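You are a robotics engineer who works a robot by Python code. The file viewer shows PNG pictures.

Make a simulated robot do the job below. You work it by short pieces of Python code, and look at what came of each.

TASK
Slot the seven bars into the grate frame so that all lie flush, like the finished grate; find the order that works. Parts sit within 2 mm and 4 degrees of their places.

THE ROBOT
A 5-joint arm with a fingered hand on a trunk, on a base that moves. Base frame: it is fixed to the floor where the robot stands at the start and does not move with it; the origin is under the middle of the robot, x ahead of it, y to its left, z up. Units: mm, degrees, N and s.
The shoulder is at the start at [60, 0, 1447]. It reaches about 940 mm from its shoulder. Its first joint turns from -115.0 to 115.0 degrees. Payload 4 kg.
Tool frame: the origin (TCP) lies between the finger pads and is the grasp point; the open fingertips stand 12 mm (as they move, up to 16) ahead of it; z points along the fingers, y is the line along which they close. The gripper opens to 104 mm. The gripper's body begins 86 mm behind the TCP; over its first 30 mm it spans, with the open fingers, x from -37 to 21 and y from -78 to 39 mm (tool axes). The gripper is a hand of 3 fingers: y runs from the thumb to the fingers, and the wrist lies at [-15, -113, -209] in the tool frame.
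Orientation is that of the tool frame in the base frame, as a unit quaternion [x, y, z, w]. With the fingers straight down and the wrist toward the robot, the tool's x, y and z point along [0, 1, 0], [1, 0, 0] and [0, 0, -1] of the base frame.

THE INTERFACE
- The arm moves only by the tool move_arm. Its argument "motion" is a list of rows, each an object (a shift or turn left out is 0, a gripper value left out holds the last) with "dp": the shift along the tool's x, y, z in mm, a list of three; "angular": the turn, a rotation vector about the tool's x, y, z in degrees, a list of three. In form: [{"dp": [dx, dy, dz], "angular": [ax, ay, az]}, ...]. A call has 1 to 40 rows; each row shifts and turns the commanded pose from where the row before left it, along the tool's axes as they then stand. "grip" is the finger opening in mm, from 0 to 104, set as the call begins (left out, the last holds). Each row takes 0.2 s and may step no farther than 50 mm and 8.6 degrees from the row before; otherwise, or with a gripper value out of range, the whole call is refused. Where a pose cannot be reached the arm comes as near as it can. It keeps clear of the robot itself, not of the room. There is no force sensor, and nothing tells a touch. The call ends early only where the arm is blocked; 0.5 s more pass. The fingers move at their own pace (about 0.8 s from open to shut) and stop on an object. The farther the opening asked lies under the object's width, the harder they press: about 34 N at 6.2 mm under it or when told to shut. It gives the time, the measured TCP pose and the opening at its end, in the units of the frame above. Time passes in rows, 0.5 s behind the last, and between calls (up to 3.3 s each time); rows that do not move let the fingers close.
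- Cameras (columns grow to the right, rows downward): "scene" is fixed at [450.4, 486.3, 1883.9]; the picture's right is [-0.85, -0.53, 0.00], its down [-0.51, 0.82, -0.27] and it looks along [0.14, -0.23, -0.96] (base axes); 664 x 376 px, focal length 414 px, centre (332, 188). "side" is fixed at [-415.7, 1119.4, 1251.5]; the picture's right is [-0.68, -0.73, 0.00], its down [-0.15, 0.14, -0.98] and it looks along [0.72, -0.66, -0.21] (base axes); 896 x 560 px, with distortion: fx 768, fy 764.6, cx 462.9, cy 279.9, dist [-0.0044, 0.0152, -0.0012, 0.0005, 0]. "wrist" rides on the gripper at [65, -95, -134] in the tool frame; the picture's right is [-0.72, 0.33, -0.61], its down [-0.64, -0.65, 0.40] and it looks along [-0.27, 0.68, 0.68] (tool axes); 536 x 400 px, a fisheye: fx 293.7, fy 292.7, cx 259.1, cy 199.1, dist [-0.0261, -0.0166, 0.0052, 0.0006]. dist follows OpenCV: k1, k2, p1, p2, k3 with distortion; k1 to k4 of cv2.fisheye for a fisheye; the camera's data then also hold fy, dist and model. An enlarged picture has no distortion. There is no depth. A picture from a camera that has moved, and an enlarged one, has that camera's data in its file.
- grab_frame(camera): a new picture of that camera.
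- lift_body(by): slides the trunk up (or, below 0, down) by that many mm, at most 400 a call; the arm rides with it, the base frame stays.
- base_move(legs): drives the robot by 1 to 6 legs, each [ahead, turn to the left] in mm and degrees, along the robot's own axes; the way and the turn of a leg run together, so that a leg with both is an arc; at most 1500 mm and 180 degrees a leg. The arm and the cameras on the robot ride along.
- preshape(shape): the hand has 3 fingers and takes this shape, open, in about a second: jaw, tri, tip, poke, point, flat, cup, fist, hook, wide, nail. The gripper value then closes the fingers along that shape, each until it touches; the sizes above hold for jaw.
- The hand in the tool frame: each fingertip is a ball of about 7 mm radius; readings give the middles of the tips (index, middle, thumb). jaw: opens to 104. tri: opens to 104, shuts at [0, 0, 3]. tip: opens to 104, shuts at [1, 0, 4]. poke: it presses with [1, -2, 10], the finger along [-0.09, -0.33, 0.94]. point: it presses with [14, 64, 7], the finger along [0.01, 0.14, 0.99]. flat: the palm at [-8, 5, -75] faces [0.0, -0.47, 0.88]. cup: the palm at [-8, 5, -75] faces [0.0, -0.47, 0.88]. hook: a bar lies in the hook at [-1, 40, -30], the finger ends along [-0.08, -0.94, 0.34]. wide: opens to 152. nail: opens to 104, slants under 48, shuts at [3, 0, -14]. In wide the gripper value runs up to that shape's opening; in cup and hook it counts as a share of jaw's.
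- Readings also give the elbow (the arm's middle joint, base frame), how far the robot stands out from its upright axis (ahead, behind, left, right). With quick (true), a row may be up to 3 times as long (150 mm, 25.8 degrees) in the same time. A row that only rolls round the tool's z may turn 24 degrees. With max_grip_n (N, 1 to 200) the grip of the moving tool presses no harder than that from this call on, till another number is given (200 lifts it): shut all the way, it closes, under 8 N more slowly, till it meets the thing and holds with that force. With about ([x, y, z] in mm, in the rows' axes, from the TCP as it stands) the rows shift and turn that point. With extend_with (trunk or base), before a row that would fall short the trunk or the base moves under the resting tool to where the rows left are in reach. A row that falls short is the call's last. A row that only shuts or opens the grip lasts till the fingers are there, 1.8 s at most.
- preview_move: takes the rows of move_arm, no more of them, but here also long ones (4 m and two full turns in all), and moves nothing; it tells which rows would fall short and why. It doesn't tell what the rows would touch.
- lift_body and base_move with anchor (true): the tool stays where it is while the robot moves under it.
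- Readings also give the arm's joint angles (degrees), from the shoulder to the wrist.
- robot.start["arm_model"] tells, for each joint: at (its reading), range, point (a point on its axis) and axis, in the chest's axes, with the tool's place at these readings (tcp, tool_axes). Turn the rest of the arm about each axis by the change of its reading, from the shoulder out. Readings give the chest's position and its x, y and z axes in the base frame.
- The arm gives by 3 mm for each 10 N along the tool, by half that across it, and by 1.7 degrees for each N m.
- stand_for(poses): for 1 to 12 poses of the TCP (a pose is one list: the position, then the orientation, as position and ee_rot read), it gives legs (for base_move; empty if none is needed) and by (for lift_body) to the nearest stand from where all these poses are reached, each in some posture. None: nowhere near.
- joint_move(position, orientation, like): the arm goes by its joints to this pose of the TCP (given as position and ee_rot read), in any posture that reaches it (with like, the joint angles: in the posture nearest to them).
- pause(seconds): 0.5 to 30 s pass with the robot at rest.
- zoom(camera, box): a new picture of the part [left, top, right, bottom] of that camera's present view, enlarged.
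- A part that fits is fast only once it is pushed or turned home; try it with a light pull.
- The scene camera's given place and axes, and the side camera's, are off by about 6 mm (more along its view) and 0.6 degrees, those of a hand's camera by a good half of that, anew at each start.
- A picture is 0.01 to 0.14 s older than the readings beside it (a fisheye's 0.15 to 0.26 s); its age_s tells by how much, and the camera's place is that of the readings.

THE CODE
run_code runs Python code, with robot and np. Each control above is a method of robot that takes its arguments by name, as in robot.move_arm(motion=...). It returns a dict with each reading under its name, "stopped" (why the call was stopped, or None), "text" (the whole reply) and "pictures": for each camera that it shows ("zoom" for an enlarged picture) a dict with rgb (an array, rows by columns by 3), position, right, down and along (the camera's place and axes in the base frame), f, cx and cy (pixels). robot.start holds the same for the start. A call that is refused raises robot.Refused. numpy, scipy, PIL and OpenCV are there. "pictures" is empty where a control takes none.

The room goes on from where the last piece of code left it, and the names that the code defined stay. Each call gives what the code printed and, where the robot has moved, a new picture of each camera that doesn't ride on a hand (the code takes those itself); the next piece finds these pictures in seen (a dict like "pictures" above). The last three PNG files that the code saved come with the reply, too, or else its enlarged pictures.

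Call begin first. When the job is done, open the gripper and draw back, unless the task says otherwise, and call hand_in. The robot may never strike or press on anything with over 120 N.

Request:
begin()

```text
The code runs in /workdir/runs/start0.
clock: 0.0
position: [297.6, -139.6, 1018.4]
ee_rot: [0.883, 0.469, 0.003, -0.002]
grip_width: 103.5
shape: jaw
fingertips: [[5.4, 58.0, 3.0], [-10.6, 59.4, 4.2], [-0.6, -58.5, 2.1]]
joint angles: [33.7, 67.1, 0.0, 146.7, 0.0, -70.8, 0.6]
elbow: [332.3, -180.7, 1544.7]
trunk travel left (down, up): [-960.0, 30.0]
robot x, y, heading: [0.2, -1.9, -0.1]
stands out: [416.0, 286.0, 326.0, 326.0]
chest position: [0.1, -0.1, 1446.8]
chest axes: [[1.0, 0.0, 0.0], [0.0, 1.0, 0.0], [0.0, 0.0, 1.0]]
at 0 s; pictures: scene, side
```

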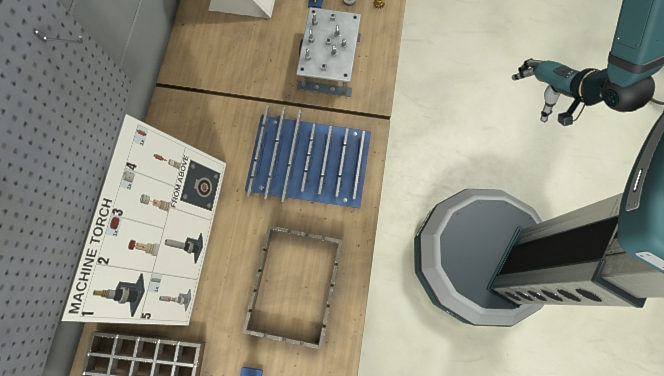

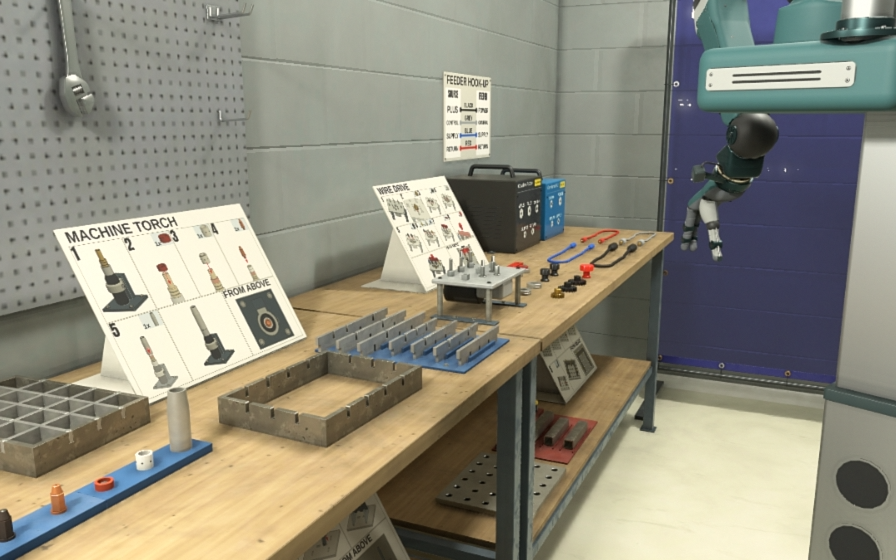

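```python
from PIL import Image
import json
print({k:v for k,v in robot.start.items() if k not in('pictures','text')})
def save(p,name):
    Image.fromarray(np.asarray(p['rgb']).astype(np.uint8)).save(name)
z=robot.zoom(camera='scene',box=[230,90,390,220]); save(z['pictures']['zoom'],'a.png')
print({k:v for k,v in z['pictures']['zoom'].items() if k!='rgb'}, z['pictures']['zoom']['rgb'].shape)
z=robot.zoom(camera='side',box=[300,290,520,390]); save(z['pictures']['zoom'],'b.png')
z=robot.zoom(camera='side',box=[200,335,440,455]); save(z['pictures']['zoom'],'c.png')
```

```text
{'stopped': None, 'clock': 0.0, 'position': [297.6, -139.6, 1018.4], 'ee_rot': [0.883, 0.469, 0.003, -0.002], 'grip_width': 103.5, 'shape': 'jaw', 'fingertips': [[5.4, 58.0, 3.0], [-10.6, 59.4, 4.2], [-0.6, -58.5, 2.1]], 'joint angles': [33.7, 67.1, 0.0, 146.7, 0.0, -70.8, 0.6], 'elbow': [332.3, -180.7, 1544.7], 'trunk travel left (down, up)': [-960.0, 30.0], 'robot x, y, heading': [0.2, -1.9, -0.1], 'stands out': [416.0, 286.0, 326.0, 326.0], 'chest position': [0.1, -0.1, 1446.8], 'chest axes': [[1.0, 0.0, 0.0], [0.0, 1.0, 0.0], [0.0, 0.0, 1.0]], 'arm_model': {'at': [33.67, 67.12, 0.0, 146.68, 0.0, -70.79, 0.59], 'range': [[-112.0, 112.0], [-18.0, 155.0], [0.0, 0.0], [2.0, 147.0], [0.0, 0.0], [-115.0, 115.0], [-172.0, 172.0]], 'point': [[60.0, 0.0, -99.9], [60.0, 0.0, 0.1], [138.0, -52.0, 39.7], [332.3, -181.4, 97.6], [305.6, -163.6, -17.5], [194.0, -89.3, -217.9], [229.0, -112.6, -273.8]], 'axis': [[0.0, 0.0, -1.0], [0.5544, 0.8323, 0.0], [0.0, 0.0, 0.0], [0.5544, 0.8323, 0.0], [0.0, 0.0, 0.0], [0.5544, 0.8323, 0.0], [0.5009, -0.3336, -0.7986]], 'slides': [False, False, False, False, False, False, False], 'tcp': [297.1, -139.4, -427.0], 'tool_axes': [[0.5612, 0.8277, 0.0062], [0.8277, -0.5612, 0.0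], [0.0034, 0.0051, -1.0]]}}
{'position': array([ 450.4,  486.3, 1883.9]), 'right': array([-0.8494, -0.5277,  0.    ]), 'down': array([-0.5087,  0.8189, -0.2656]), 'along': array([ 0.1401, -0.2256, -0.9641]), 'f': 1196.3, 'cx': 395.6, 'cy': 283.4, 'age_s': 0.017} (376, 664, 3)
at 0 s; pictures: a.png, b.png, c.png
```

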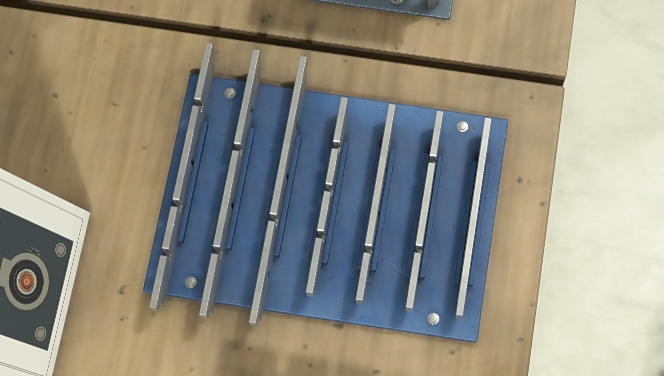

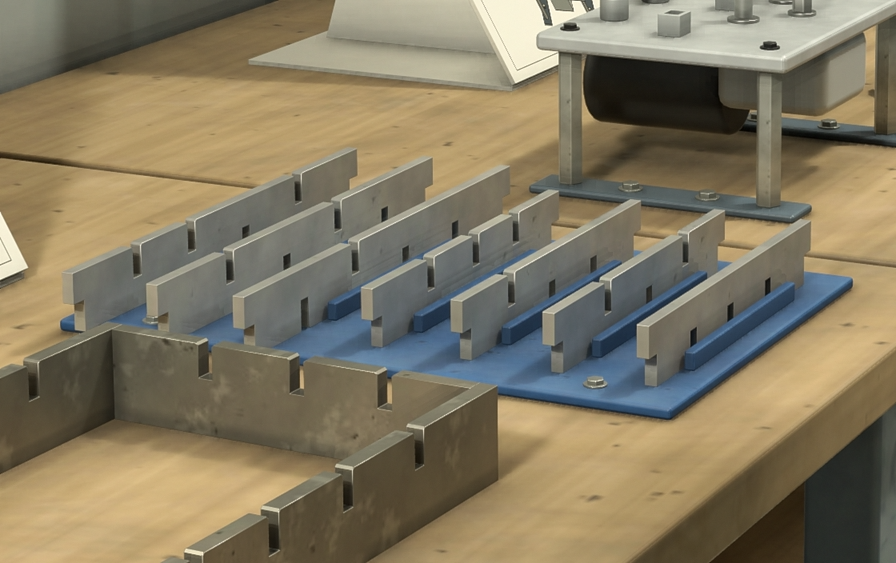

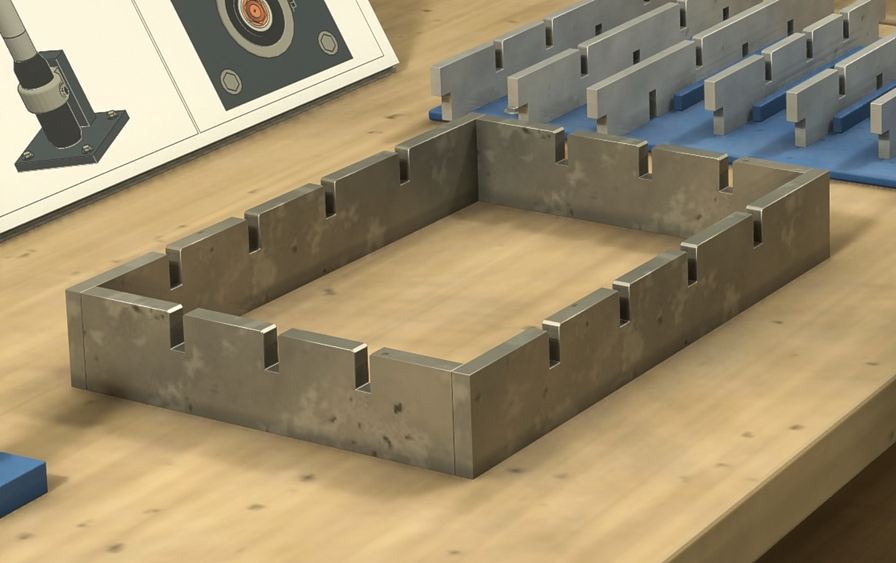

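```python
z=robot.zoom(camera='scene',box=[230,215,360,360]); save(z['pictures']['zoom'],'a.png')
z=robot.zoom(camera='side',box=[0,365,170,490]); save(z['pictures']['zoom'],'b.png')
z=robot.zoom(camera='scene',box=[70,310,220,376]); save(z['pictures']['zoom'],'c.png')
print(robot.start['pictures'].keys())
for k,p in robot.start['pictures'].items(): print(k,{a:b for a,b in p.items() if a!='rgb'})
```

```text
dict_keys(['scene', 'wrist', 'side'])
scene {'position': array([ 450.4,  486.3, 1883.9]), 'right': array([-0.8494, -0.5277,  0.    ]), 'down': array([-0.5087,  0.8189, -0.2656]), 'along': array([ 0.1401, -0.2256, -0.9641]), 'f': 413.6, 'cx': 332.0, 'cy': 188.0, 'age_s': 0.017}
wrist {'position': array([ 254.2,  -33.6, 1153.8]), 'right': array([-0.1354, -0.7812,  0.6095]), 'down': array([-0.8981, -0.163 , -0.4085]), 'along': array([ 0.4184, -0.6027, -0.6795]), 'f': 293.7, 'cx': 259.1, 'cy': 199.1, 'fy': 292.7, 'dist': array([-0.0261, -0.0166,  0.0052,  0.0006]), 'model': 'fisheye', 'age_s': 0.205}
side {'position': array([-415.7, 1119.4, 1251.5]), 'right': array([-0.6787, -0.7344,  0.    ]), 'down': array([-0.153 ,  0.1414, -0.9781]), 'along': array([ 0.7183, -0.6638, -0.2084]), 'f': 768.0, 'cx': 462.9, 'cy': 279.9, 'fy': 764.6, 'dist': array([-0.0044,  0.0152, -0.0012,  0.0005,  0.    ]), 'model': 'radial', 'age_s': 0.02}
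at 0 s; pictures: a.png, b.png, c.png
```

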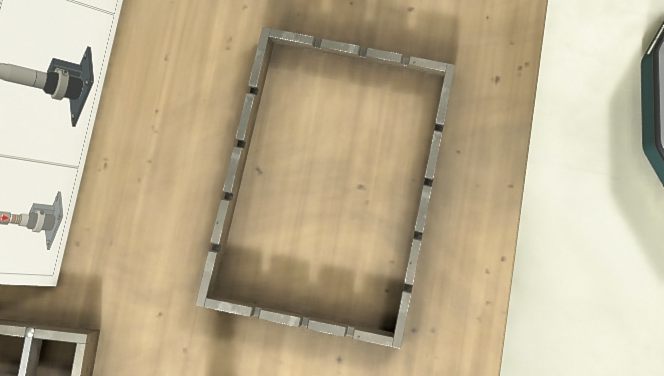

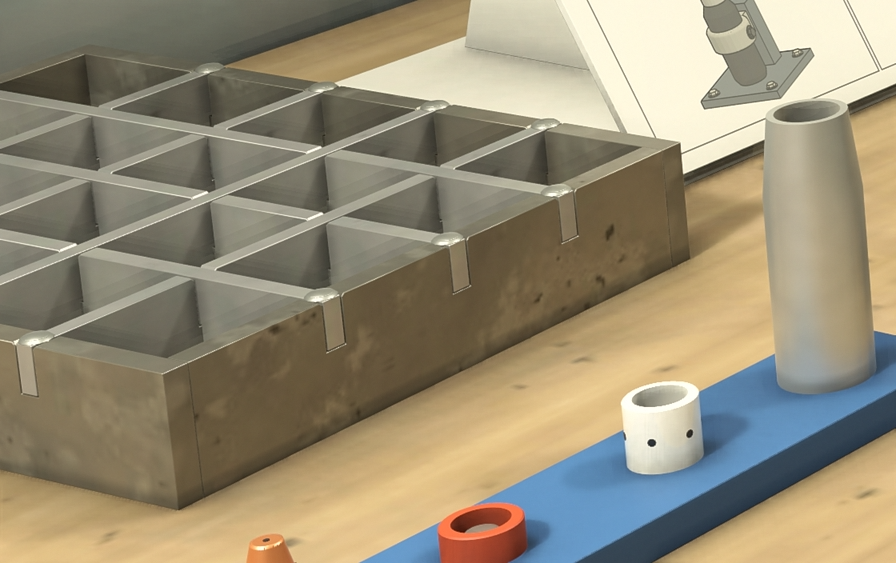

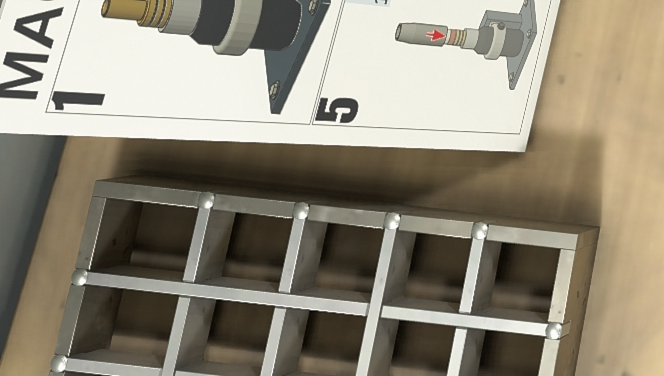

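```python
z=robot.zoom(camera='side',box=[310,300,440,375]); save(z['pictures']['zoom'],'a.png')
z=robot.zoom(camera='side',box=[380,305,510,380]); save(z['pictures']['zoom'],'b.png')
z=robot.grab_frame(camera='wrist'); p=z['pictures']['wrist']; save(p,'c.png'); print({a:b for a,b in p.items() if a!='rgb'})
```

```text
{'position': array([ 254.2,  -33.6, 1153.8]), 'right': array([-0.1354, -0.7812,  0.6095]), 'down': array([-0.8981, -0.163 , -0.4085]), 'along': array([ 0.4184, -0.6027, -0.6795]), 'f': 293.7, 'cx': 259.1, 'cy': 199.1, 'fy': 292.7, 'dist': array([-0.0261, -0.0166,  0.0052,  0.0006]), 'model': 'fisheye', 'age_s': 0.205}
at 0 s; pictures: a.png, b.png, c.png
```

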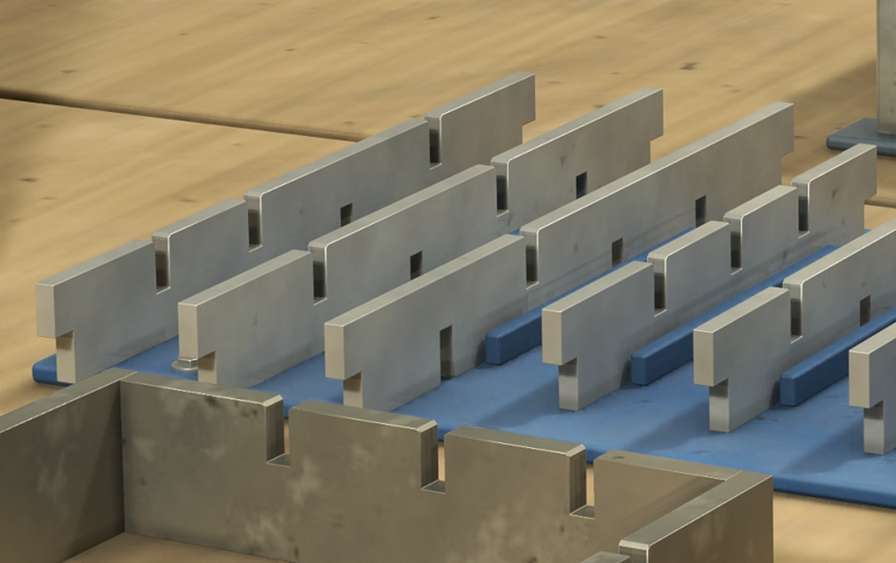

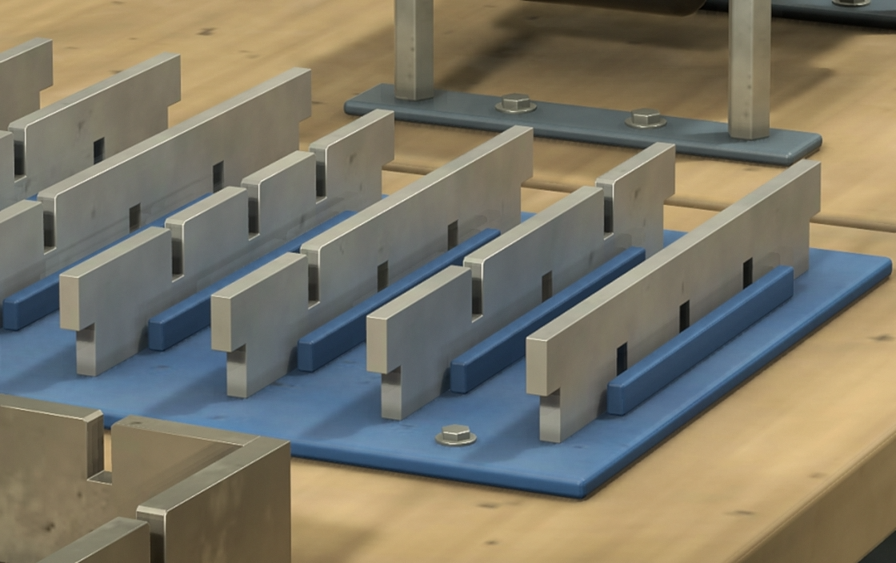

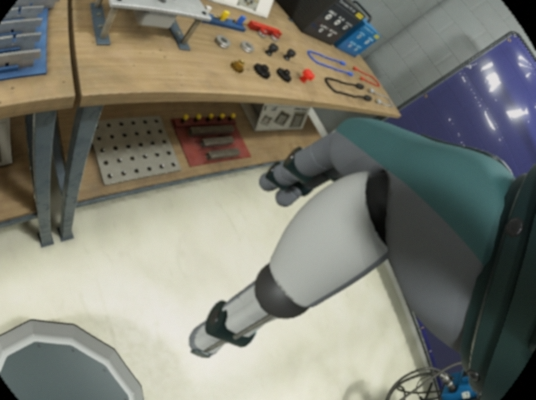

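```python
import cv2, time, pickle
from scipy.spatial.transform import Rotation as Rot
from scipy.optimize import least_squares
CAM={k:robot.start['pictures'][k] for k in ('scene','side','wrist')}
def mosaic(cam,box,zf=6):
    H,W=CAM[cam]['rgb'].shape[:2]
    w,h=W/zf,H/zf
    nx=int(np.ceil((box[2]-box[0])/(w*0.92))); ny=int(np.ceil((box[3]-box[1])/(h*0.92)))
    xs=np.linspace(box[0],max(box[0],box[2]-w),nx) if nx>1 else [(box[0]+box[2]-w)/2]
    ys=np.linspace(box[1],max(box[1],box[3]-h),ny) if ny>1 else [(box[1]+box[3]-h)/2]
    ps=[]
    for y in ys:
        for x in xs:
            ps.append(robot.zoom(camera=cam,box=[float(x),float(y),float(x+w),float(y+h)])['pictures']['zoom'])
    return ps
t=time.time()
ps=mosaic('scene',[235,95,380,355])
print(time.time()-t,len(ps))
for p in ps: print(p['f'],p['cx'],p['cy'],p['along'],p['rgb'].shape)
ps2=mosaic('side',[210,300,515,450])
for p in ps2: print(p['f'],p['cx'],p['cy'],p['along'],p['rgb'].shape)
print(time.time()-t)
```

```text
3.566767692565918 10
2480.4 581.8 557.7 [ 0.1401 -0.2256 -0.9641] (376, 664, 3)
2480.4 376.1 557.7 [ 0.1401 -0.2256 -0.9641] (376, 664, 3)
2480.4 581.8 262.1 [ 0.1401 -0.2256 -0.9641] (376, 664, 3)
2480.4 376.1 262.1 [ 0.1401 -0.2256 -0.9641] (376, 664, 3)
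2480.9 581.8 -33.9 [ 0.1401 -0.2256 -0.9641] (376, 664, 3)
2480.9 376.1 -33.9 [ 0.1401 -0.2256 -0.9641] (376, 664, 3)
2480.4 581.8 -329.8 [ 0.1401 -0.2256 -0.9641] (376, 664, 3)
2480.4 376.1 -329.8 [ 0.1401 -0.2256 -0.9641] (376, 664, 3)
2480.4 581.8 -625.5 [ 0.1401 -0.2256 -0.9641] (376, 664, 3)
2480.4 376.1 -625.5 [ 0.1401 -0.2256 -0.9641] (376, 664, 3)
4600.2 1516.7 -120.8 [ 0.7183 -0.6638 -0.2084] (563, 896, 3)
4600.2 1049.7 -120.6 [ 0.7183 -0.6638 -0.2084] (563, 896, 3)
4605.3 583.4 -120.7 [ 0.7183 -0.6638 -0.2084] (563, 896, 3)
4600.2 1516.7 -462.4 [ 0.7183 -0.6638 -0.2084] (563, 896, 3)
4597.6 1049.7 -461.8 [ 0.7183 -0.6638 -0.2084] (563, 896, 3)
4605.3 583.4 -463.0 [ 0.7183 -0.6638 -0.2084] (563, 896, 3)
8.590114116668701
at 0 s; pictures: 024_zoom.png, 025_zoom.png, 026_zoom.png
```

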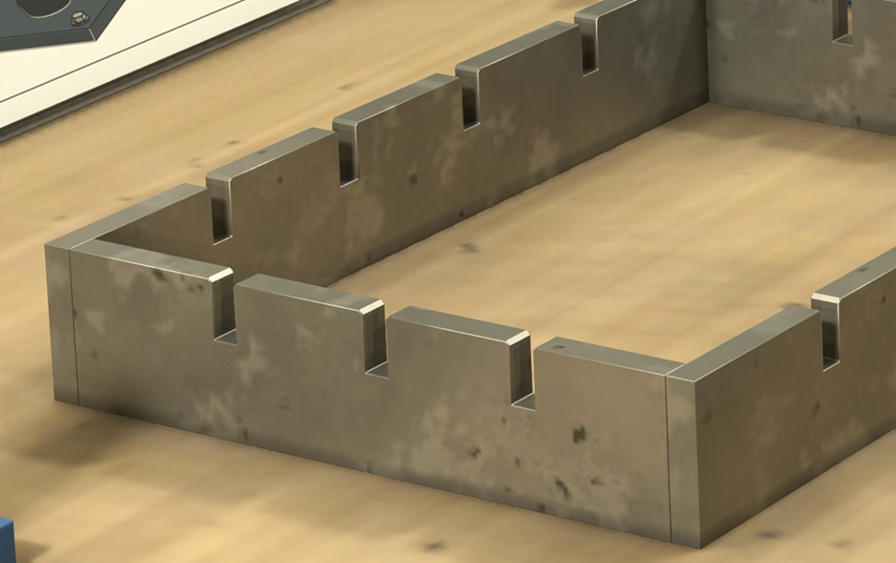

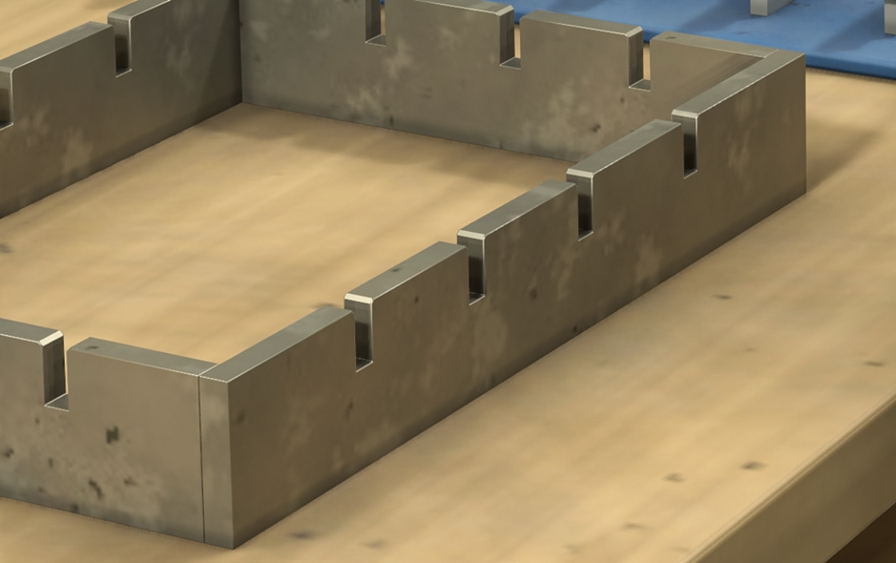

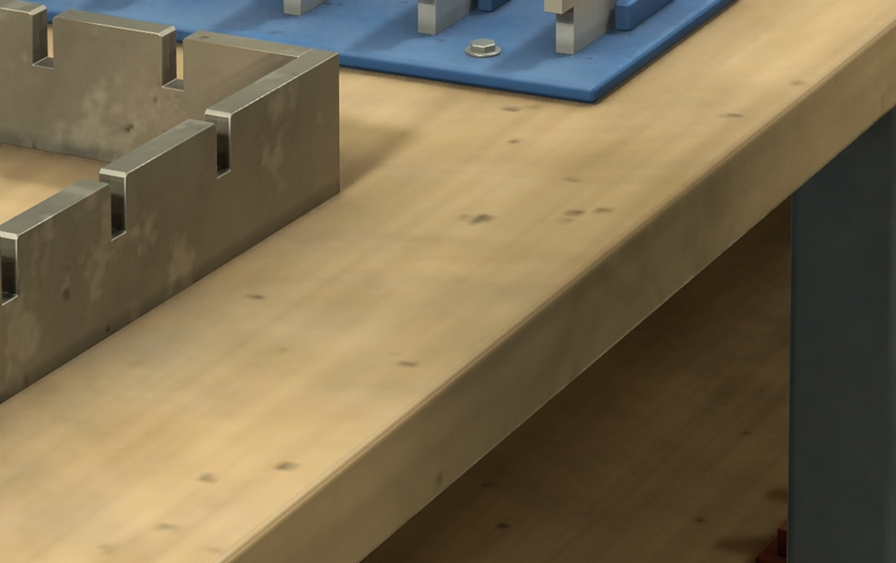

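```python
def stitch(ps):
    f=float(np.mean([p['f'] for p in ps]))
    H,W=ps[0]['rgb'].shape[:2]
    x0=min(-p['cx']*f/p['f'] for p in ps); x1=max((W-p['cx'])*f/p['f'] for p in ps)
    y0=min(-p['cy']*f/p['f'] for p in ps); y1=max((H-p['cy'])*f/p['f'] for p in ps)
    cx,cy=-x0,-y0; WW,HH=int(x1-x0),int(y1-y0)
    acc=np.zeros((HH,WW,3),np.float32); wt=np.zeros((HH,WW),np.float32)
    for p in ps:
        s=f/p['f']
        # continuous coordinates: pixel centre = index+0.5
        M=np.array([[s,0,cx-s*p['cx']+0.5*s-0.5],[0,s,cy-s*p['cy']+0.5*s-0.5]])
        h,w=p['rgb'].shape[:2]
        m=np.minimum.outer(np.minimum(np.arange(h),np.arange(h)[::-1]),np.minimum(np.arange(w),np.arange(w)[::-1])).astype(np.float32)
        m=np.clip(m-1,0,12)+1e-4
        a=cv2.warpAffine(p['rgb'].astype(np.float32),M,(WW,HH),flags=cv2.INTER_CUBIC,borderMode=cv2.BORDER_REPLICATE); m=cv2.warpAffine(m,M,(WW,HH))
        acc+=a*m[...,None]; wt+=m
    out=dict(ps[0]); out.update(rgb=np.clip(acc/np.maximum(wt,1e-9)[...,None],0,255).astype(np.uint8),f=f,cx=cx,cy=cy)
    return out
M0s=stitch(ps); M0d=stitch(ps2)
print(M0s['rgb'].shape,M0s['cx'],M0s['cy'],M0d['rgb'].shape,M0d['cx'],M0d['cy'])
Image.fromarray(M0s['rgb'][:760]).save('a.png'); Image.fromarray(M0s['rgb'][760:]).save('b.png'); save(M0d,'c.png')
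```

```text
(1559, 869, 3) 581.8234558942106 557.7224842767297 (905, 1829, 3) 1517.1176238714258 -120.59953242278822
at 0 s; pictures: a.png, b.png, c.png
```

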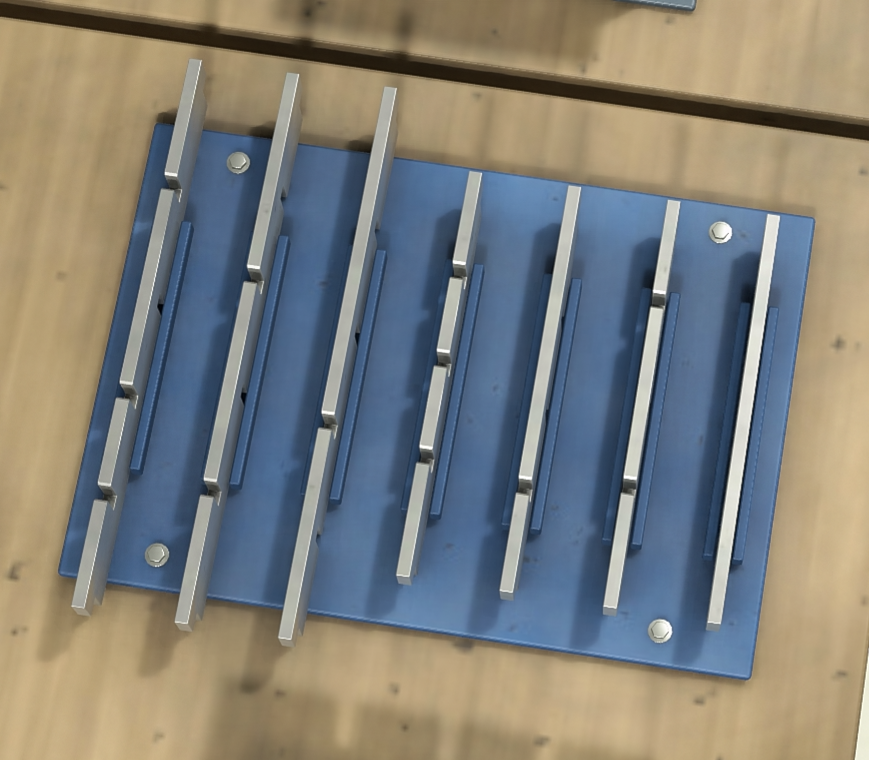

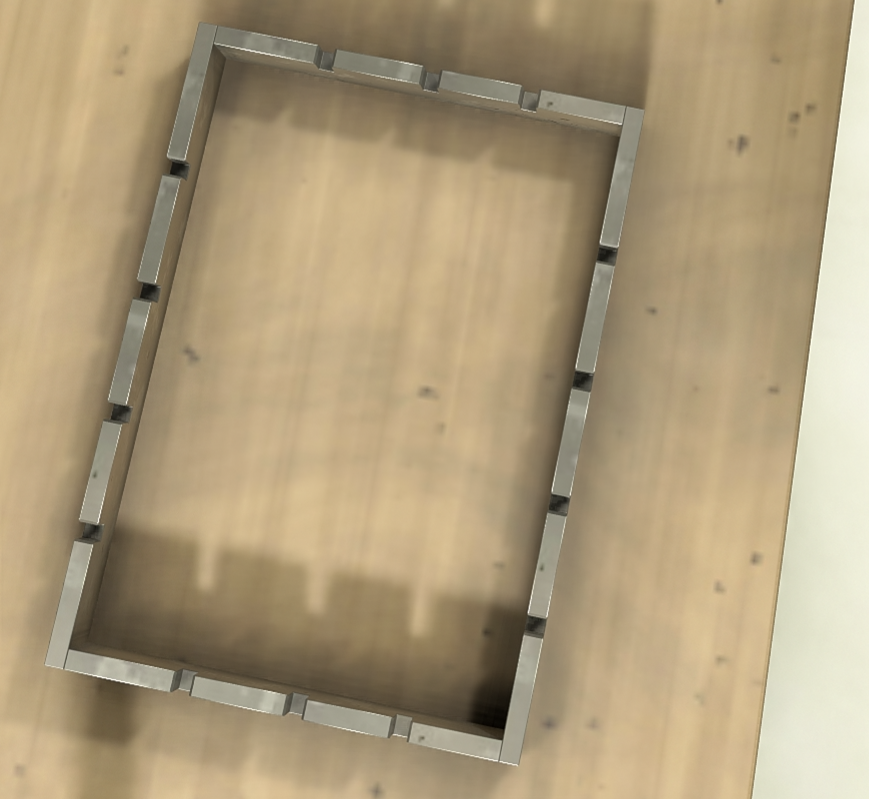

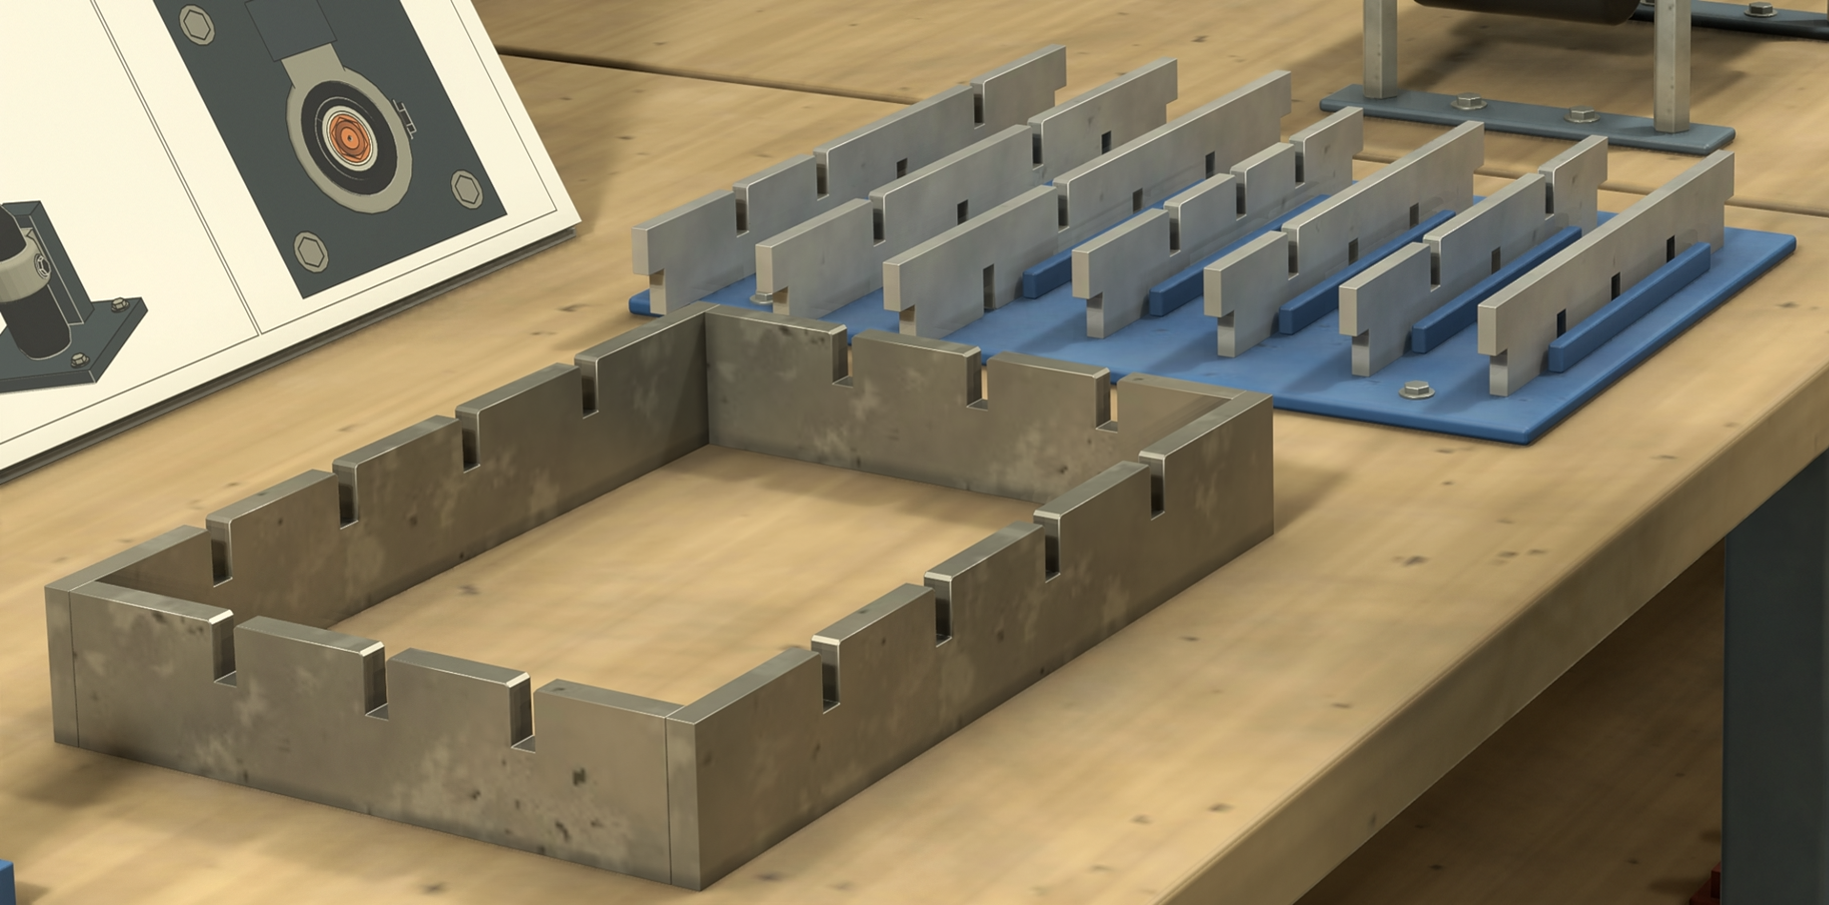

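```python
np.set_printoptions(precision=2,suppress=True,linewidth=160)
def camR(p):
    R=np.array([p['right'],p['down'],p['along']],float)
    U,_,Vt=np.linalg.svd(R); return U@Vt
def ray(p,uv):
    d=camR(p).T@np.array([(uv[0]-p['cx'])/p['f'],(uv[1]-p['cy'])/p['f'],1.]); return np.array(p['position'],float),d/np.linalg.norm(d)
def tri(*rs):
    A=np.zeros((3,3)); b=np.zeros(3)
    for o,d in rs:
        P=np.eye(3)-np.outer(d,d); A+=P; b+=P@o
    X=np.linalg.solve(A,b); return X,[np.linalg.norm(np.cross(X-o,d)) for o,d in rs]
def onz(p,uv,z):
    o,d=ray(p,uv); return o+d*(z-o[2])/d[2]
pts={'A':((199,782),(703,303)),'B':((643,869),(1273,395)),'C':((519,1525),(695,724)),'D':((45,1425),(45,588)),
'L1n':((85,609),(646,229)),'L1f':((201,60),(1066,46)),'L2n':((188,624),(771,247)),'L2f':((298,74),(1177,59)),'L3n':((291,639),(897,266)),'L3f':((396,88),(1291,72)),
'S1n':((409,577),(1086,253)),'S1f':((481,172),(1363,108)),'S2n':((512,593),(1218,270)),'S2f':((580,186),(1484,123)),'S3n':((616,608),(1354,289)),'S3f':((680,201),(1607,137)),'S4n':((720,624),(1493,308)),'S4f':((779,216),(1734,152))}
X0={}
for k,(a,b) in pts.items():
    X0[k],e=tri(ray(M0s,a),ray(M0d,b)); print(k,X0[k],np.round(e,1))
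for a,b in ['AB','BC','CD','DA',('L1n','L1f'),('L3n','L3f'),('S1n','S1f'),('S4n','S4f'),('L1n','L2n'),('S3n','S4n')]:
    d=X0[b]-X0[a]; print(a,b,np.linalg.norm(d),np.degrees(np.arctan2(d[1],d[0])))
```

```text
A [688.39 416.59 850.65] [4.4 4.4]
B [510.27 348.99 851.3 ] [4.2 4.2]
C [417.44 593.75 851.73] [4.7 4.7]
D [595.82 662.06 851.18] [5.4 5.4]
L1n [773.95 380.76 847.41] [5.5 5.5]
L1f [878.19 138.6  845.91] [5.4 5.4]
L2n [732.48 362.61 847.14] [5.3 5.3]
L2f [836.38 120.88 845.93] [5.3 5.3]
L3n [691.33 344.72 846.69] [5.4 5.4]
L3f [794.31 103.07 846.1 ] [5.2 5.2]
S1n [663.16 294.69 847.01] [5.2 5.2]
S1f [738.73 117.7  846.47] [5.1 5.1]
S2n [621.34 277.09 847.42] [5. 5.]
S2f [697.04  99.67 846.21] [5. 5.]
S3n [579.74 258.95 847.18] [4.9 4.9]
S3f [654.81  82.31 846.67] [5.1 5.1]
S4n [537.98 241.25 847.22] [4.8 4.8]
S4f [612.94  64.73 846.71] [4.7 4.7]
A B 190.52413691809667 -159.21666881532673
B C 261.77694950929254 110.76922857000382
C D 191.00898714690987 20.952975887667066
D A 262.34324047832604 -69.33651644575446
L1n L1f 263.6463387723211 -66.70929583273434
L3n L3f 262.67552490679367 -66.91792829802414
S1n S1f 192.4516962820054 -66.87865847000685
S4n S4f 191.77819568653777 -66.98906825377848
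L1n L2n 45.26423924070951 -156.36823020686094
S3n S4n 45.355393046733205 -157.0333520274913
at 0 s; pictures: none, as the robot has not moved
```

```python
def onplane(p,uv,P0,n):
    o,d=ray(p,uv); return o+d*((P0-o)@n)/(d@n)
def proj(p,X):
    Xc=(np.atleast_2d(X)-p['position'])@camR(p).T
    return np.stack([p['f']*Xc[:,0]/Xc[:,2]+p['cx'],p['f']*Xc[:,1]/Xc[:,2]+p['cy']],1)
def crop(img,box,s=3,name=None):
    im=Image.fromarray(img).crop(box); im=im.resize((im.width*s,im.height*s),Image.BICUBIC)
    if name: im.save(name)
    return im
crop(M0d['rgb'],(1460,130,1760,410),4,'a.png')
crop(M0d['rgb'],(860,170,1160,350),4,'b.png')
crop(M0d['rgb'],(470,620,870,900),3,'c.png')
# rough sizes
n=np.array([np.cos(np.radians(23)),np.sin(np.radians(23)),0]); t=np.array([-n[1],n[0],0])
P0=onz(M0d,(1493,308),847)
for uv in [(1493,308),(1495,356),(1505,349),(1506,395),(1734,152),(1734,193),(1565,309),(1558,314),(1619,272),(1612,277),(1674,234),(1667,239)]:
    X=onplane(M0d,uv,P0,n); print(uv,(X-P0)@t,X[2])
P0=onz(M0d,(695,724),851.5); t2=np.array([np.cos(np.radians(110.8)),np.sin(np.radians(110.8)),0]); n2=np.array([t2[1],-t2[0],0])
for uv in [(701,890),(666,717),(535,694),(535,750),(512,746),(511,686),(503,678),(541,688),(388,718),(366,713),(236,686),(214,682),(45,588)]:
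    X=onplane(M0d,uv,P0,t2); print(uv,(X-P0)@n2,X[2])
```

```text
(1493, 308) 0.0 847.0
(1495, 356) -1.377627914125539 831.8617308498883
(1505, 349) -8.50524270985643 831.9232745154418
(1506, 395) -9.203922778657951 817.4548952815019
(1734, 152) -191.84117808221345 846.1883924225592
(1734, 193) -192.2183249644063 832.02042857847
(1565, 309) -52.716026307872454 831.6688513826606
(1558, 314) -47.42692757719868 831.5936155349557
(1619, 272) -94.75261605185358 831.7535344897528
(1612, 277) -89.1777536738107 831.6760018127034
(1674, 234) -139.9416389908236 831.9502666316919
(1667, 239) -134.05131519222138 831.8698753292606
(701, 890) 0.16055117488151055 811.5631808419062
(666, 717) 7.967883816493459 851.709654667128
(535, 694) 44.748084732993455 850.562213111734
(535, 750) 45.511382977830436 836.7935312193518
(512, 746) 52.11140055256978 836.5400456355915
(511, 686) 51.55914584305932 851.2787042196132
(503, 678) 53.762275495769565 852.8297310408489
(541, 688) 42.94315285506234 852.3425872289488
(388, 718) 88.23079567822687 836.7643451812986
(366, 713) 94.75084541108563 836.8129549977928
(236, 686) 134.04080265751767 836.4547886417599
(214, 682) 140.82565570653446 836.2470977829427
(45, 588) 192.75779179608213 851.1305539165776
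at 0 s; pictures: a.png, b.png, c.png
```

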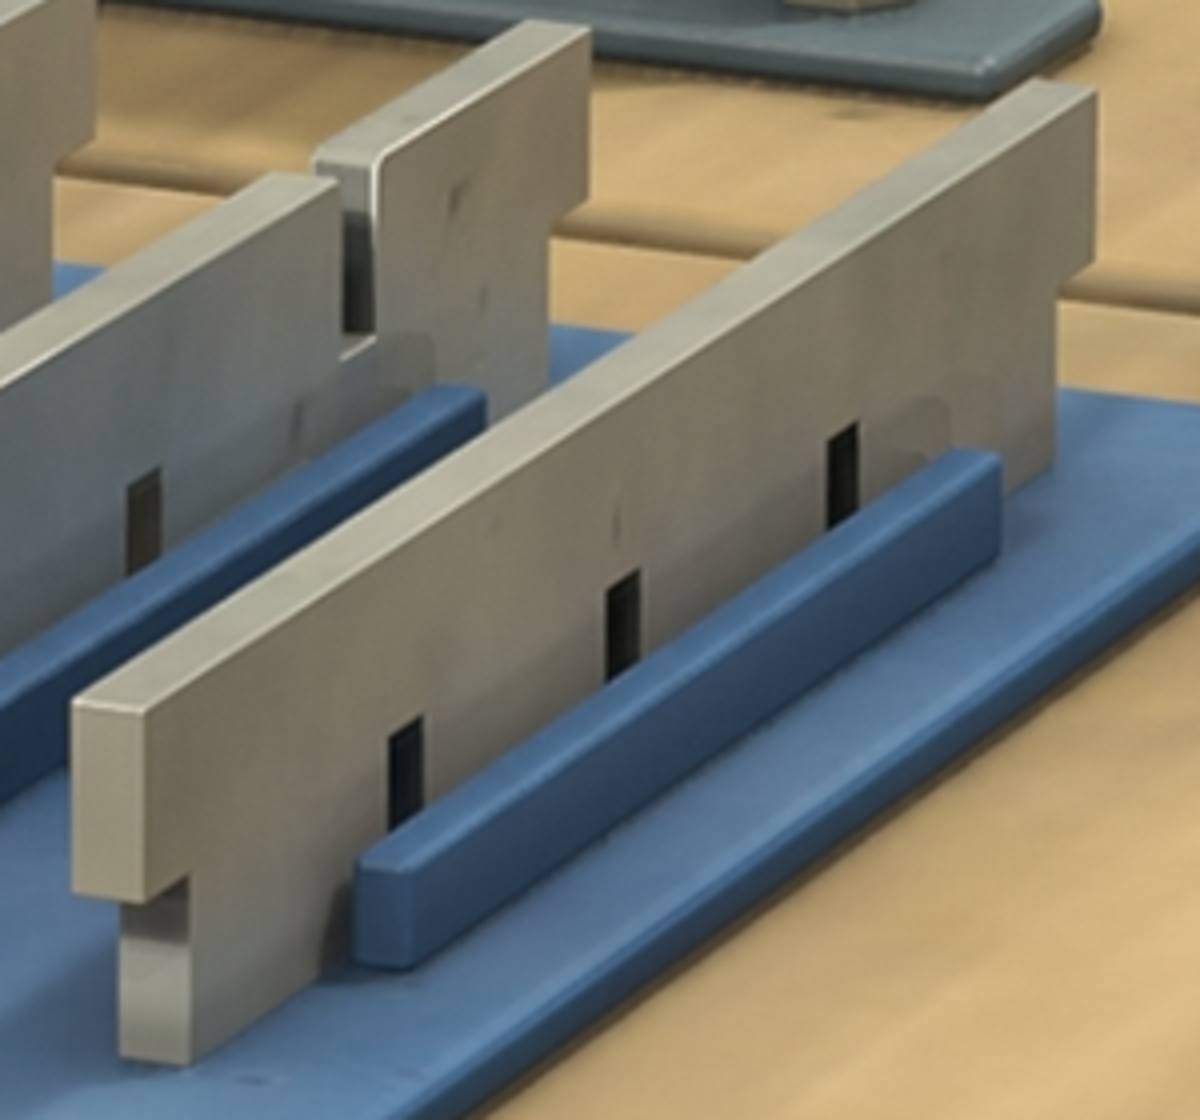

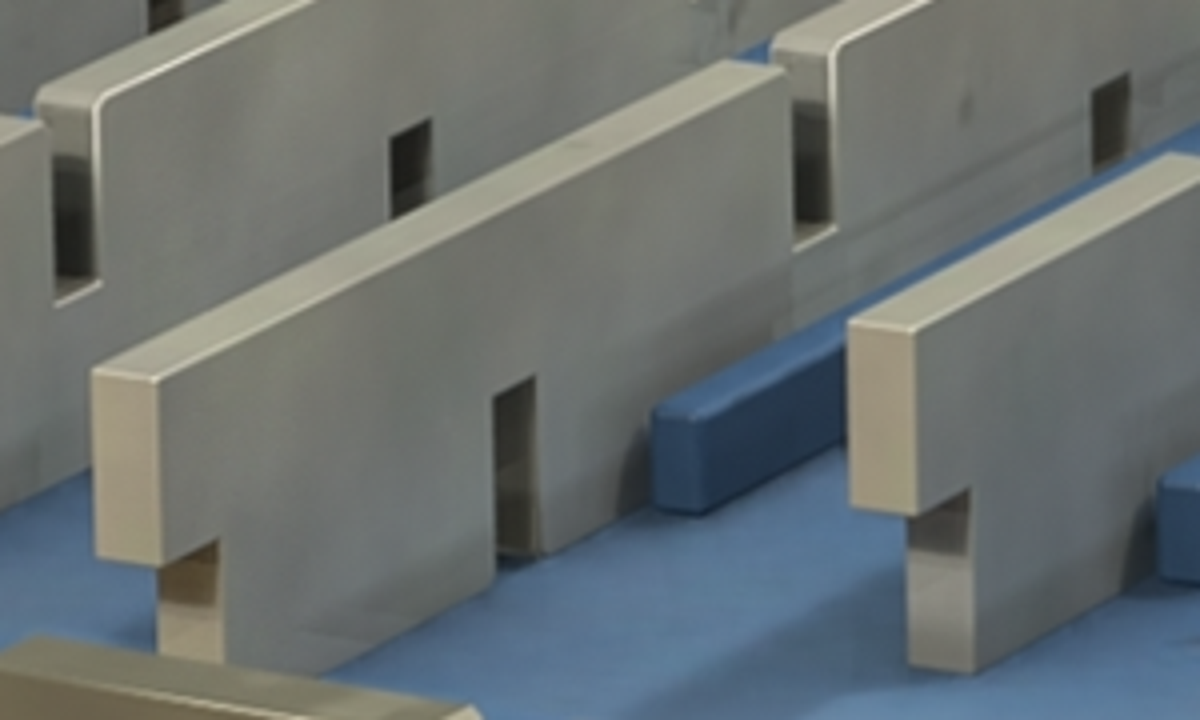

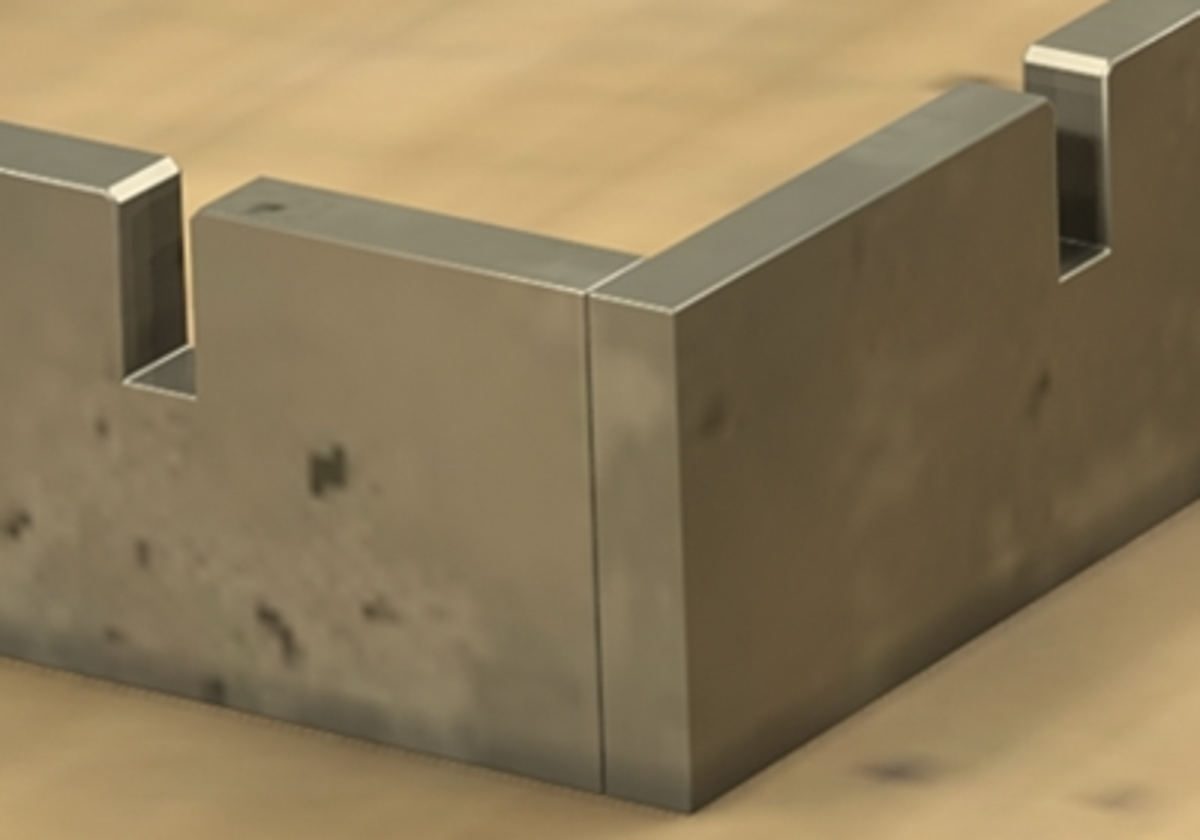

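```python
lib=r'''
import numpy as np, cv2
from PIL import Image
from scipy.spatial.transform import Rotation as Rot
from scipy.optimize import least_squares
from scipy.ndimage import map_coordinates
def camR(p):
    R=np.array([p['right'],p['down'],p['along']],float)
    U,_,Vt=np.linalg.svd(R); return U@Vt
def Rz(a):
    a=np.radians(a); c,s=np.cos(a),np.sin(a); return np.array([[c,-s,0],[s,c,0],[0,0,1.]])
def RV(v): return Rot.from_rotvec(np.radians(np.asarray(v,float))).as_matrix()
def inpoly(P,poly):
    x,y=P[...,0],P[...,1]; ins=np.zeros(x.shape,bool); n=len(poly)
    for i in range(n):
        x1,y1=poly[i]; x2,y2=poly[(i+1)%n]
        if y1==y2: continue
        ins^=((y1>y)!=(y2>y))&(x<(x2-x1)*(y-y1)/(y2-y1)+x1)
    return ins
# a prism: (R, t, poly(s,z), thickness); local x = along, y = across, z = up
def prism_edges(pr):
    R,t,poly,th=pr; poly=np.asarray(poly,float); n=len(poly)
    a=np.c_[poly[:,0],np.full(n,-th/2),poly[:,1]]; b=a.copy(); b[:,1]=th/2
    E=np.concatenate([np.stack([a,np.roll(a,-1,0)],1),np.stack([b,np.roll(b,-1,0)],1),np.stack([a,b],1)])
    return E@R.T+t
def occluded(X,C,prs):
    occ=np.zeros(len(X),bool)
    for R,t,poly,th in prs:
        poly=np.asarray(poly,float)
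        x=(X-t)@R; c=(C-t)@R; d=c-x; L=np.linalg.norm(d,axis=1); d=d/L[:,None]
        lo=np.array([poly[:,0].min(),-th/2,poly[:,1].min()])+0.02; hi=np.array([poly[:,0].max(),th/2,poly[:,1].max()])-0.02
        dd=np.where(abs(d)<1e-9,1e-9,d); t1=(lo-x)/dd; t2=(hi-x)/dd
        ta=np.maximum(np.minimum(t1,t2).max(1),0.25); tb=np.minimum(np.maximum(t1,t2).min(1),L)
        m=(tb>ta)&~occ
        if not m.any(): continue
        ts=ta[m,None]+(tb-ta)[m,None]*np.linspace(0,1,9)[None]
        P=x[m,None,:]+ts[...,None]*d[m,None,:]
        o=inpoly(P[...,[0,2]],poly).any(1); idx=np.where(m)[0]; occ[idx[o]]=True
    return occ
def projc(c,X):
    Xc=(X-c['C'])@c['R'].T
    z=np.maximum(Xc[...,2],1e-3)
    return np.stack([c['f']*Xc[...,0]/z+c['cx'],c['f']*Xc[...,1]/z+c['cy']],-1)
def mkcam(p,corr=None):
    R=camR(p); C=np.array(p['position'],float)
    if corr is not None:
        C=C+R.T@np.asarray(corr[:3]); R=RV(corr[3:6])@R
    return dict(R=R,C=C,f=p['f'],cx=p['cx'],cy=p['cy'])
def samples(E,step=2.0,margin=0.8):
    ei=[];ts=[]
    for i,(a,b) in enumerate(E):
        L=np.linalg.norm(b-a)
        if L<3: continue
        n=max(2,int((L-2*margin)/step)+1)
        if L>40: n=max(n//2,10)
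        ts+=list(np.linspace(margin/L,1-margin/L,n)); ei+=[i]*n
    return np.array(ei),np.array(ts)
def prep(p,sig=0.7):
    return cv2.GaussianBlur(np.asarray(p['rgb']).astype(np.float32),(0,0),sig)
def find_edges(img,c,E,ei,ts,occl,rng,minG=2.5,mask=None):
    X=E[ei,0]+ts[:,None]*(E[ei,1]-E[ei,0])
    D=E[ei,1]-E[ei,0]; D/=np.linalg.norm(D,axis=1)[:,None]
    uv=projc(c,X); d=projc(c,X+D*0.5)-uv; dl=np.linalg.norm(d,axis=1); d/=np.maximum(dl,1e-9)[:,None]; nrm=np.c_[-d[:,1],d[:,0]]
    H,W=img.shape[:2]; depth=((X-c['C'])@c['R'].T)[:,2]
    ok=(uv[:,0]>rng+3)&(uv[:,0]<W-rng-3)&(uv[:,1]>rng+3)&(uv[:,1]<H-rng-3)&(depth>10)&(dl>0.12*0.5*c['f']/np.maximum(depth,1))
    i=np.where(ok)[0]
    i=i[~occluded(X[i],c['C'],occl)]
    if mask is not None and len(i): i=i[mask(X[i],uv[i])]
    if len(i)==0: return i,np.zeros((0,2)),np.zeros((0,2)),np.zeros(0)
    s=np.arange(-rng-1,rng+1.01,0.25)
    prof=0
    for k in (-1.5,-0.75,0,0.75,1.5):
        P=uv[i,None,:]+s[None,:,None]*nrm[i,None,:]+k*d[i,None,:]-0.5
        prof=prof+np.stack([map_coordinates(img[...,ch],[P[...,1],P[...,0]],order=1,mode='nearest') for ch in range(3)],-1)/5
    g=np.linalg.norm(prof[:,4:]-prof[:,:-4],axis=2)/np.sqrt(3); sg=s[2:-2]
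    pk=np.zeros_like(g,bool); pk[:,1:-1]=(g[:,1:-1]>=g[:,:-2])&(g[:,1:-1]>g[:,2:])
    sc=g*pk*np.exp(-0.5*(sg/(0.8*rng))**2)[None]
    j=sc.argmax(1); r=np.arange(len(i)); G=g[r,j]; good=(sc[r,j]>0)&(G>minG)
    # centroid about the peak
    w=np.clip(g-0.4*G[:,None],0,None)*(abs(sg[None]-sg[j][:,None])<=1.5)
    off=(w*sg[None]).sum(1)/np.maximum(w.sum(1),1e-9)
    q=uv[i]+off[:,None]*nrm[i]
    return i[good],q[good],nrm[i][good],G[good]
def overlay(p,c,prs,occl=None,s=1,col=(255,0,0),box=None,step=0.6,img=None):
    im=np.ascontiguousarray(p['rgb'] if img is None else img).copy(); x0=y0=0
    if box is not None: x0,y0=box[:2]; im=im[box[1]:box[3],box[0]:box[2]]
    if s!=1: im=cv2.resize(im,None,fx=s,fy=s,interpolation=cv2.INTER_CUBIC)
    im=np.ascontiguousarray(im)
    E=np.concatenate([prism_edges(q) for q in prs]); X=[]
    for a,b in E:
        n=max(2,int(np.linalg.norm(b-a)/step)); X.append(a+np.linspace(0,1,n)[:,None]*(b-a))
    X=np.concatenate(X); X=X[((X-c['C'])@c['R'].T)[:,2]>10]; X=X[~occluded(X,c['C'],prs if occl is None else occl)]
    uv=np.floor((projc(c,X)-[x0,y0])*s).astype(int); H,W=im.shape[:2]
    m=(uv[:,0]>=0)&(uv[:,0]<W)&(uv[:,1]>=0)&(uv[:,1]<H); im[uv[m,1],uv[m,0]]=col
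    return im
def barpoly(L,Lin,tops,bots,w,H=30.,ch=1.5,h2=15.):
    P=[(-L/2,0)]
    for s in sorted(tops): P+=[(s-w/2-ch,0),(s-w/2,-ch),(s-w/2,-h2),(s+w/2,-h2),(s+w/2,-ch),(s+w/2+ch,0)]
    P+=[(L/2,0),(L/2,-h2),(Lin/2,-h2),(Lin/2,-H)]
    for s in sorted(bots)[::-1]: P+=[(s+w/2,-H),(s+w/2,-h2),(s-w/2,-h2),(s-w/2,-H)]
    P+=[(-Lin/2,-H),(-Lin/2,-h2),(-L/2,-h2)]
    return np.array(P,float)
def wallpoly(L,tops,w,H=40.,ch=1.5,h2=15.):
    P=[(-L/2,0)]
    for s in sorted(tops): P+=[(s-w/2-ch,0),(s-w/2,-ch),(s-w/2,-h2),(s+w/2,-h2),(s+w/2,-ch),(s+w/2+ch,0)]
    P+=[(L/2,0),(L/2,-H),(-L/2,-H)]
    return np.array(P,float)
'''
open('lib.py','w').write(lib); exec(lib)
# rough notch positions from the scene picture
def along(p,uvs,a,b,z):
    A=onz(p,a,z);B=onz(p,b,z); d=(B-A); L=np.linalg.norm(d); d/=L
    return L,np.array([(onz(p,u,z)-(A+B)/2)@d for u in uvs])
print('frame robot side C->B',along(M0s,[(535,1387),(559,1265),(582,1141),(606,1016)],(510,1524),(634,868),851))
print('frame far side D->A',along(M0s,[(88,1292),(117,1173),(146,1052),(176,928)],(54,1426),(208,783),851))
print('frame B->A',along(M0s,[(530,858),(431,838),(326,817)],(641,877),(198,790),851))
print('frame C->D',along(M0s,[(401,1490),(295,1468),(185,1445)],(521,1515),(47,1417),851))
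print('L1',along(M0s,[(103,495),(124,393),(171,184)],(79,608),(195,59),847))
print('L2',along(M0s,[(210,488),(252,276)],(182,623),(292,73),847))
print('L3',along(M0s,[(326,423)],(285,638),(390,87),847))
print('S1',along(M0s,[(425,457),(442,360),(458,272)],(403,576),(475,171),847))
print('S2',along(M0s,[(524,487)],(506,592),(574,186),847))
print('S3',along(M0s,[(628,488),(657,301)],(610,607),(674,200),847))
```

```text
frame robot side C->B (np.float64(261.359073203163), array([-79.05, -31.71,  17.54,  68.55]))
frame far side D->A (np.float64(261.2299527049237), array([-78.87, -31.81,  17.22,  68.8 ]))
frame B->A (np.float64(189.87515910834125), array([-47.93,  -5.57,  39.54]))
frame C->D (np.float64(190.60443967761287), array([-47.39,  -4.87,  39.47]))
L1 (np.float64(262.88156145451245), array([-79.96, -32.41,  68.81]))
L2 (np.float64(262.5085292422554), array([-69.75,  30.55]))
L3 (np.float64(262.2058250910097), array([-32.66]))
S1 (np.float64(192.133182482549), array([-41.37,   4.25,  46.55]))
S2 (np.float64(191.9722069014037), array([-47.98]))
S3 (np.float64(191.85812132703882), array([-41.69,  46.58]))
at 0 s; pictures: none, as the robot has not moved
```

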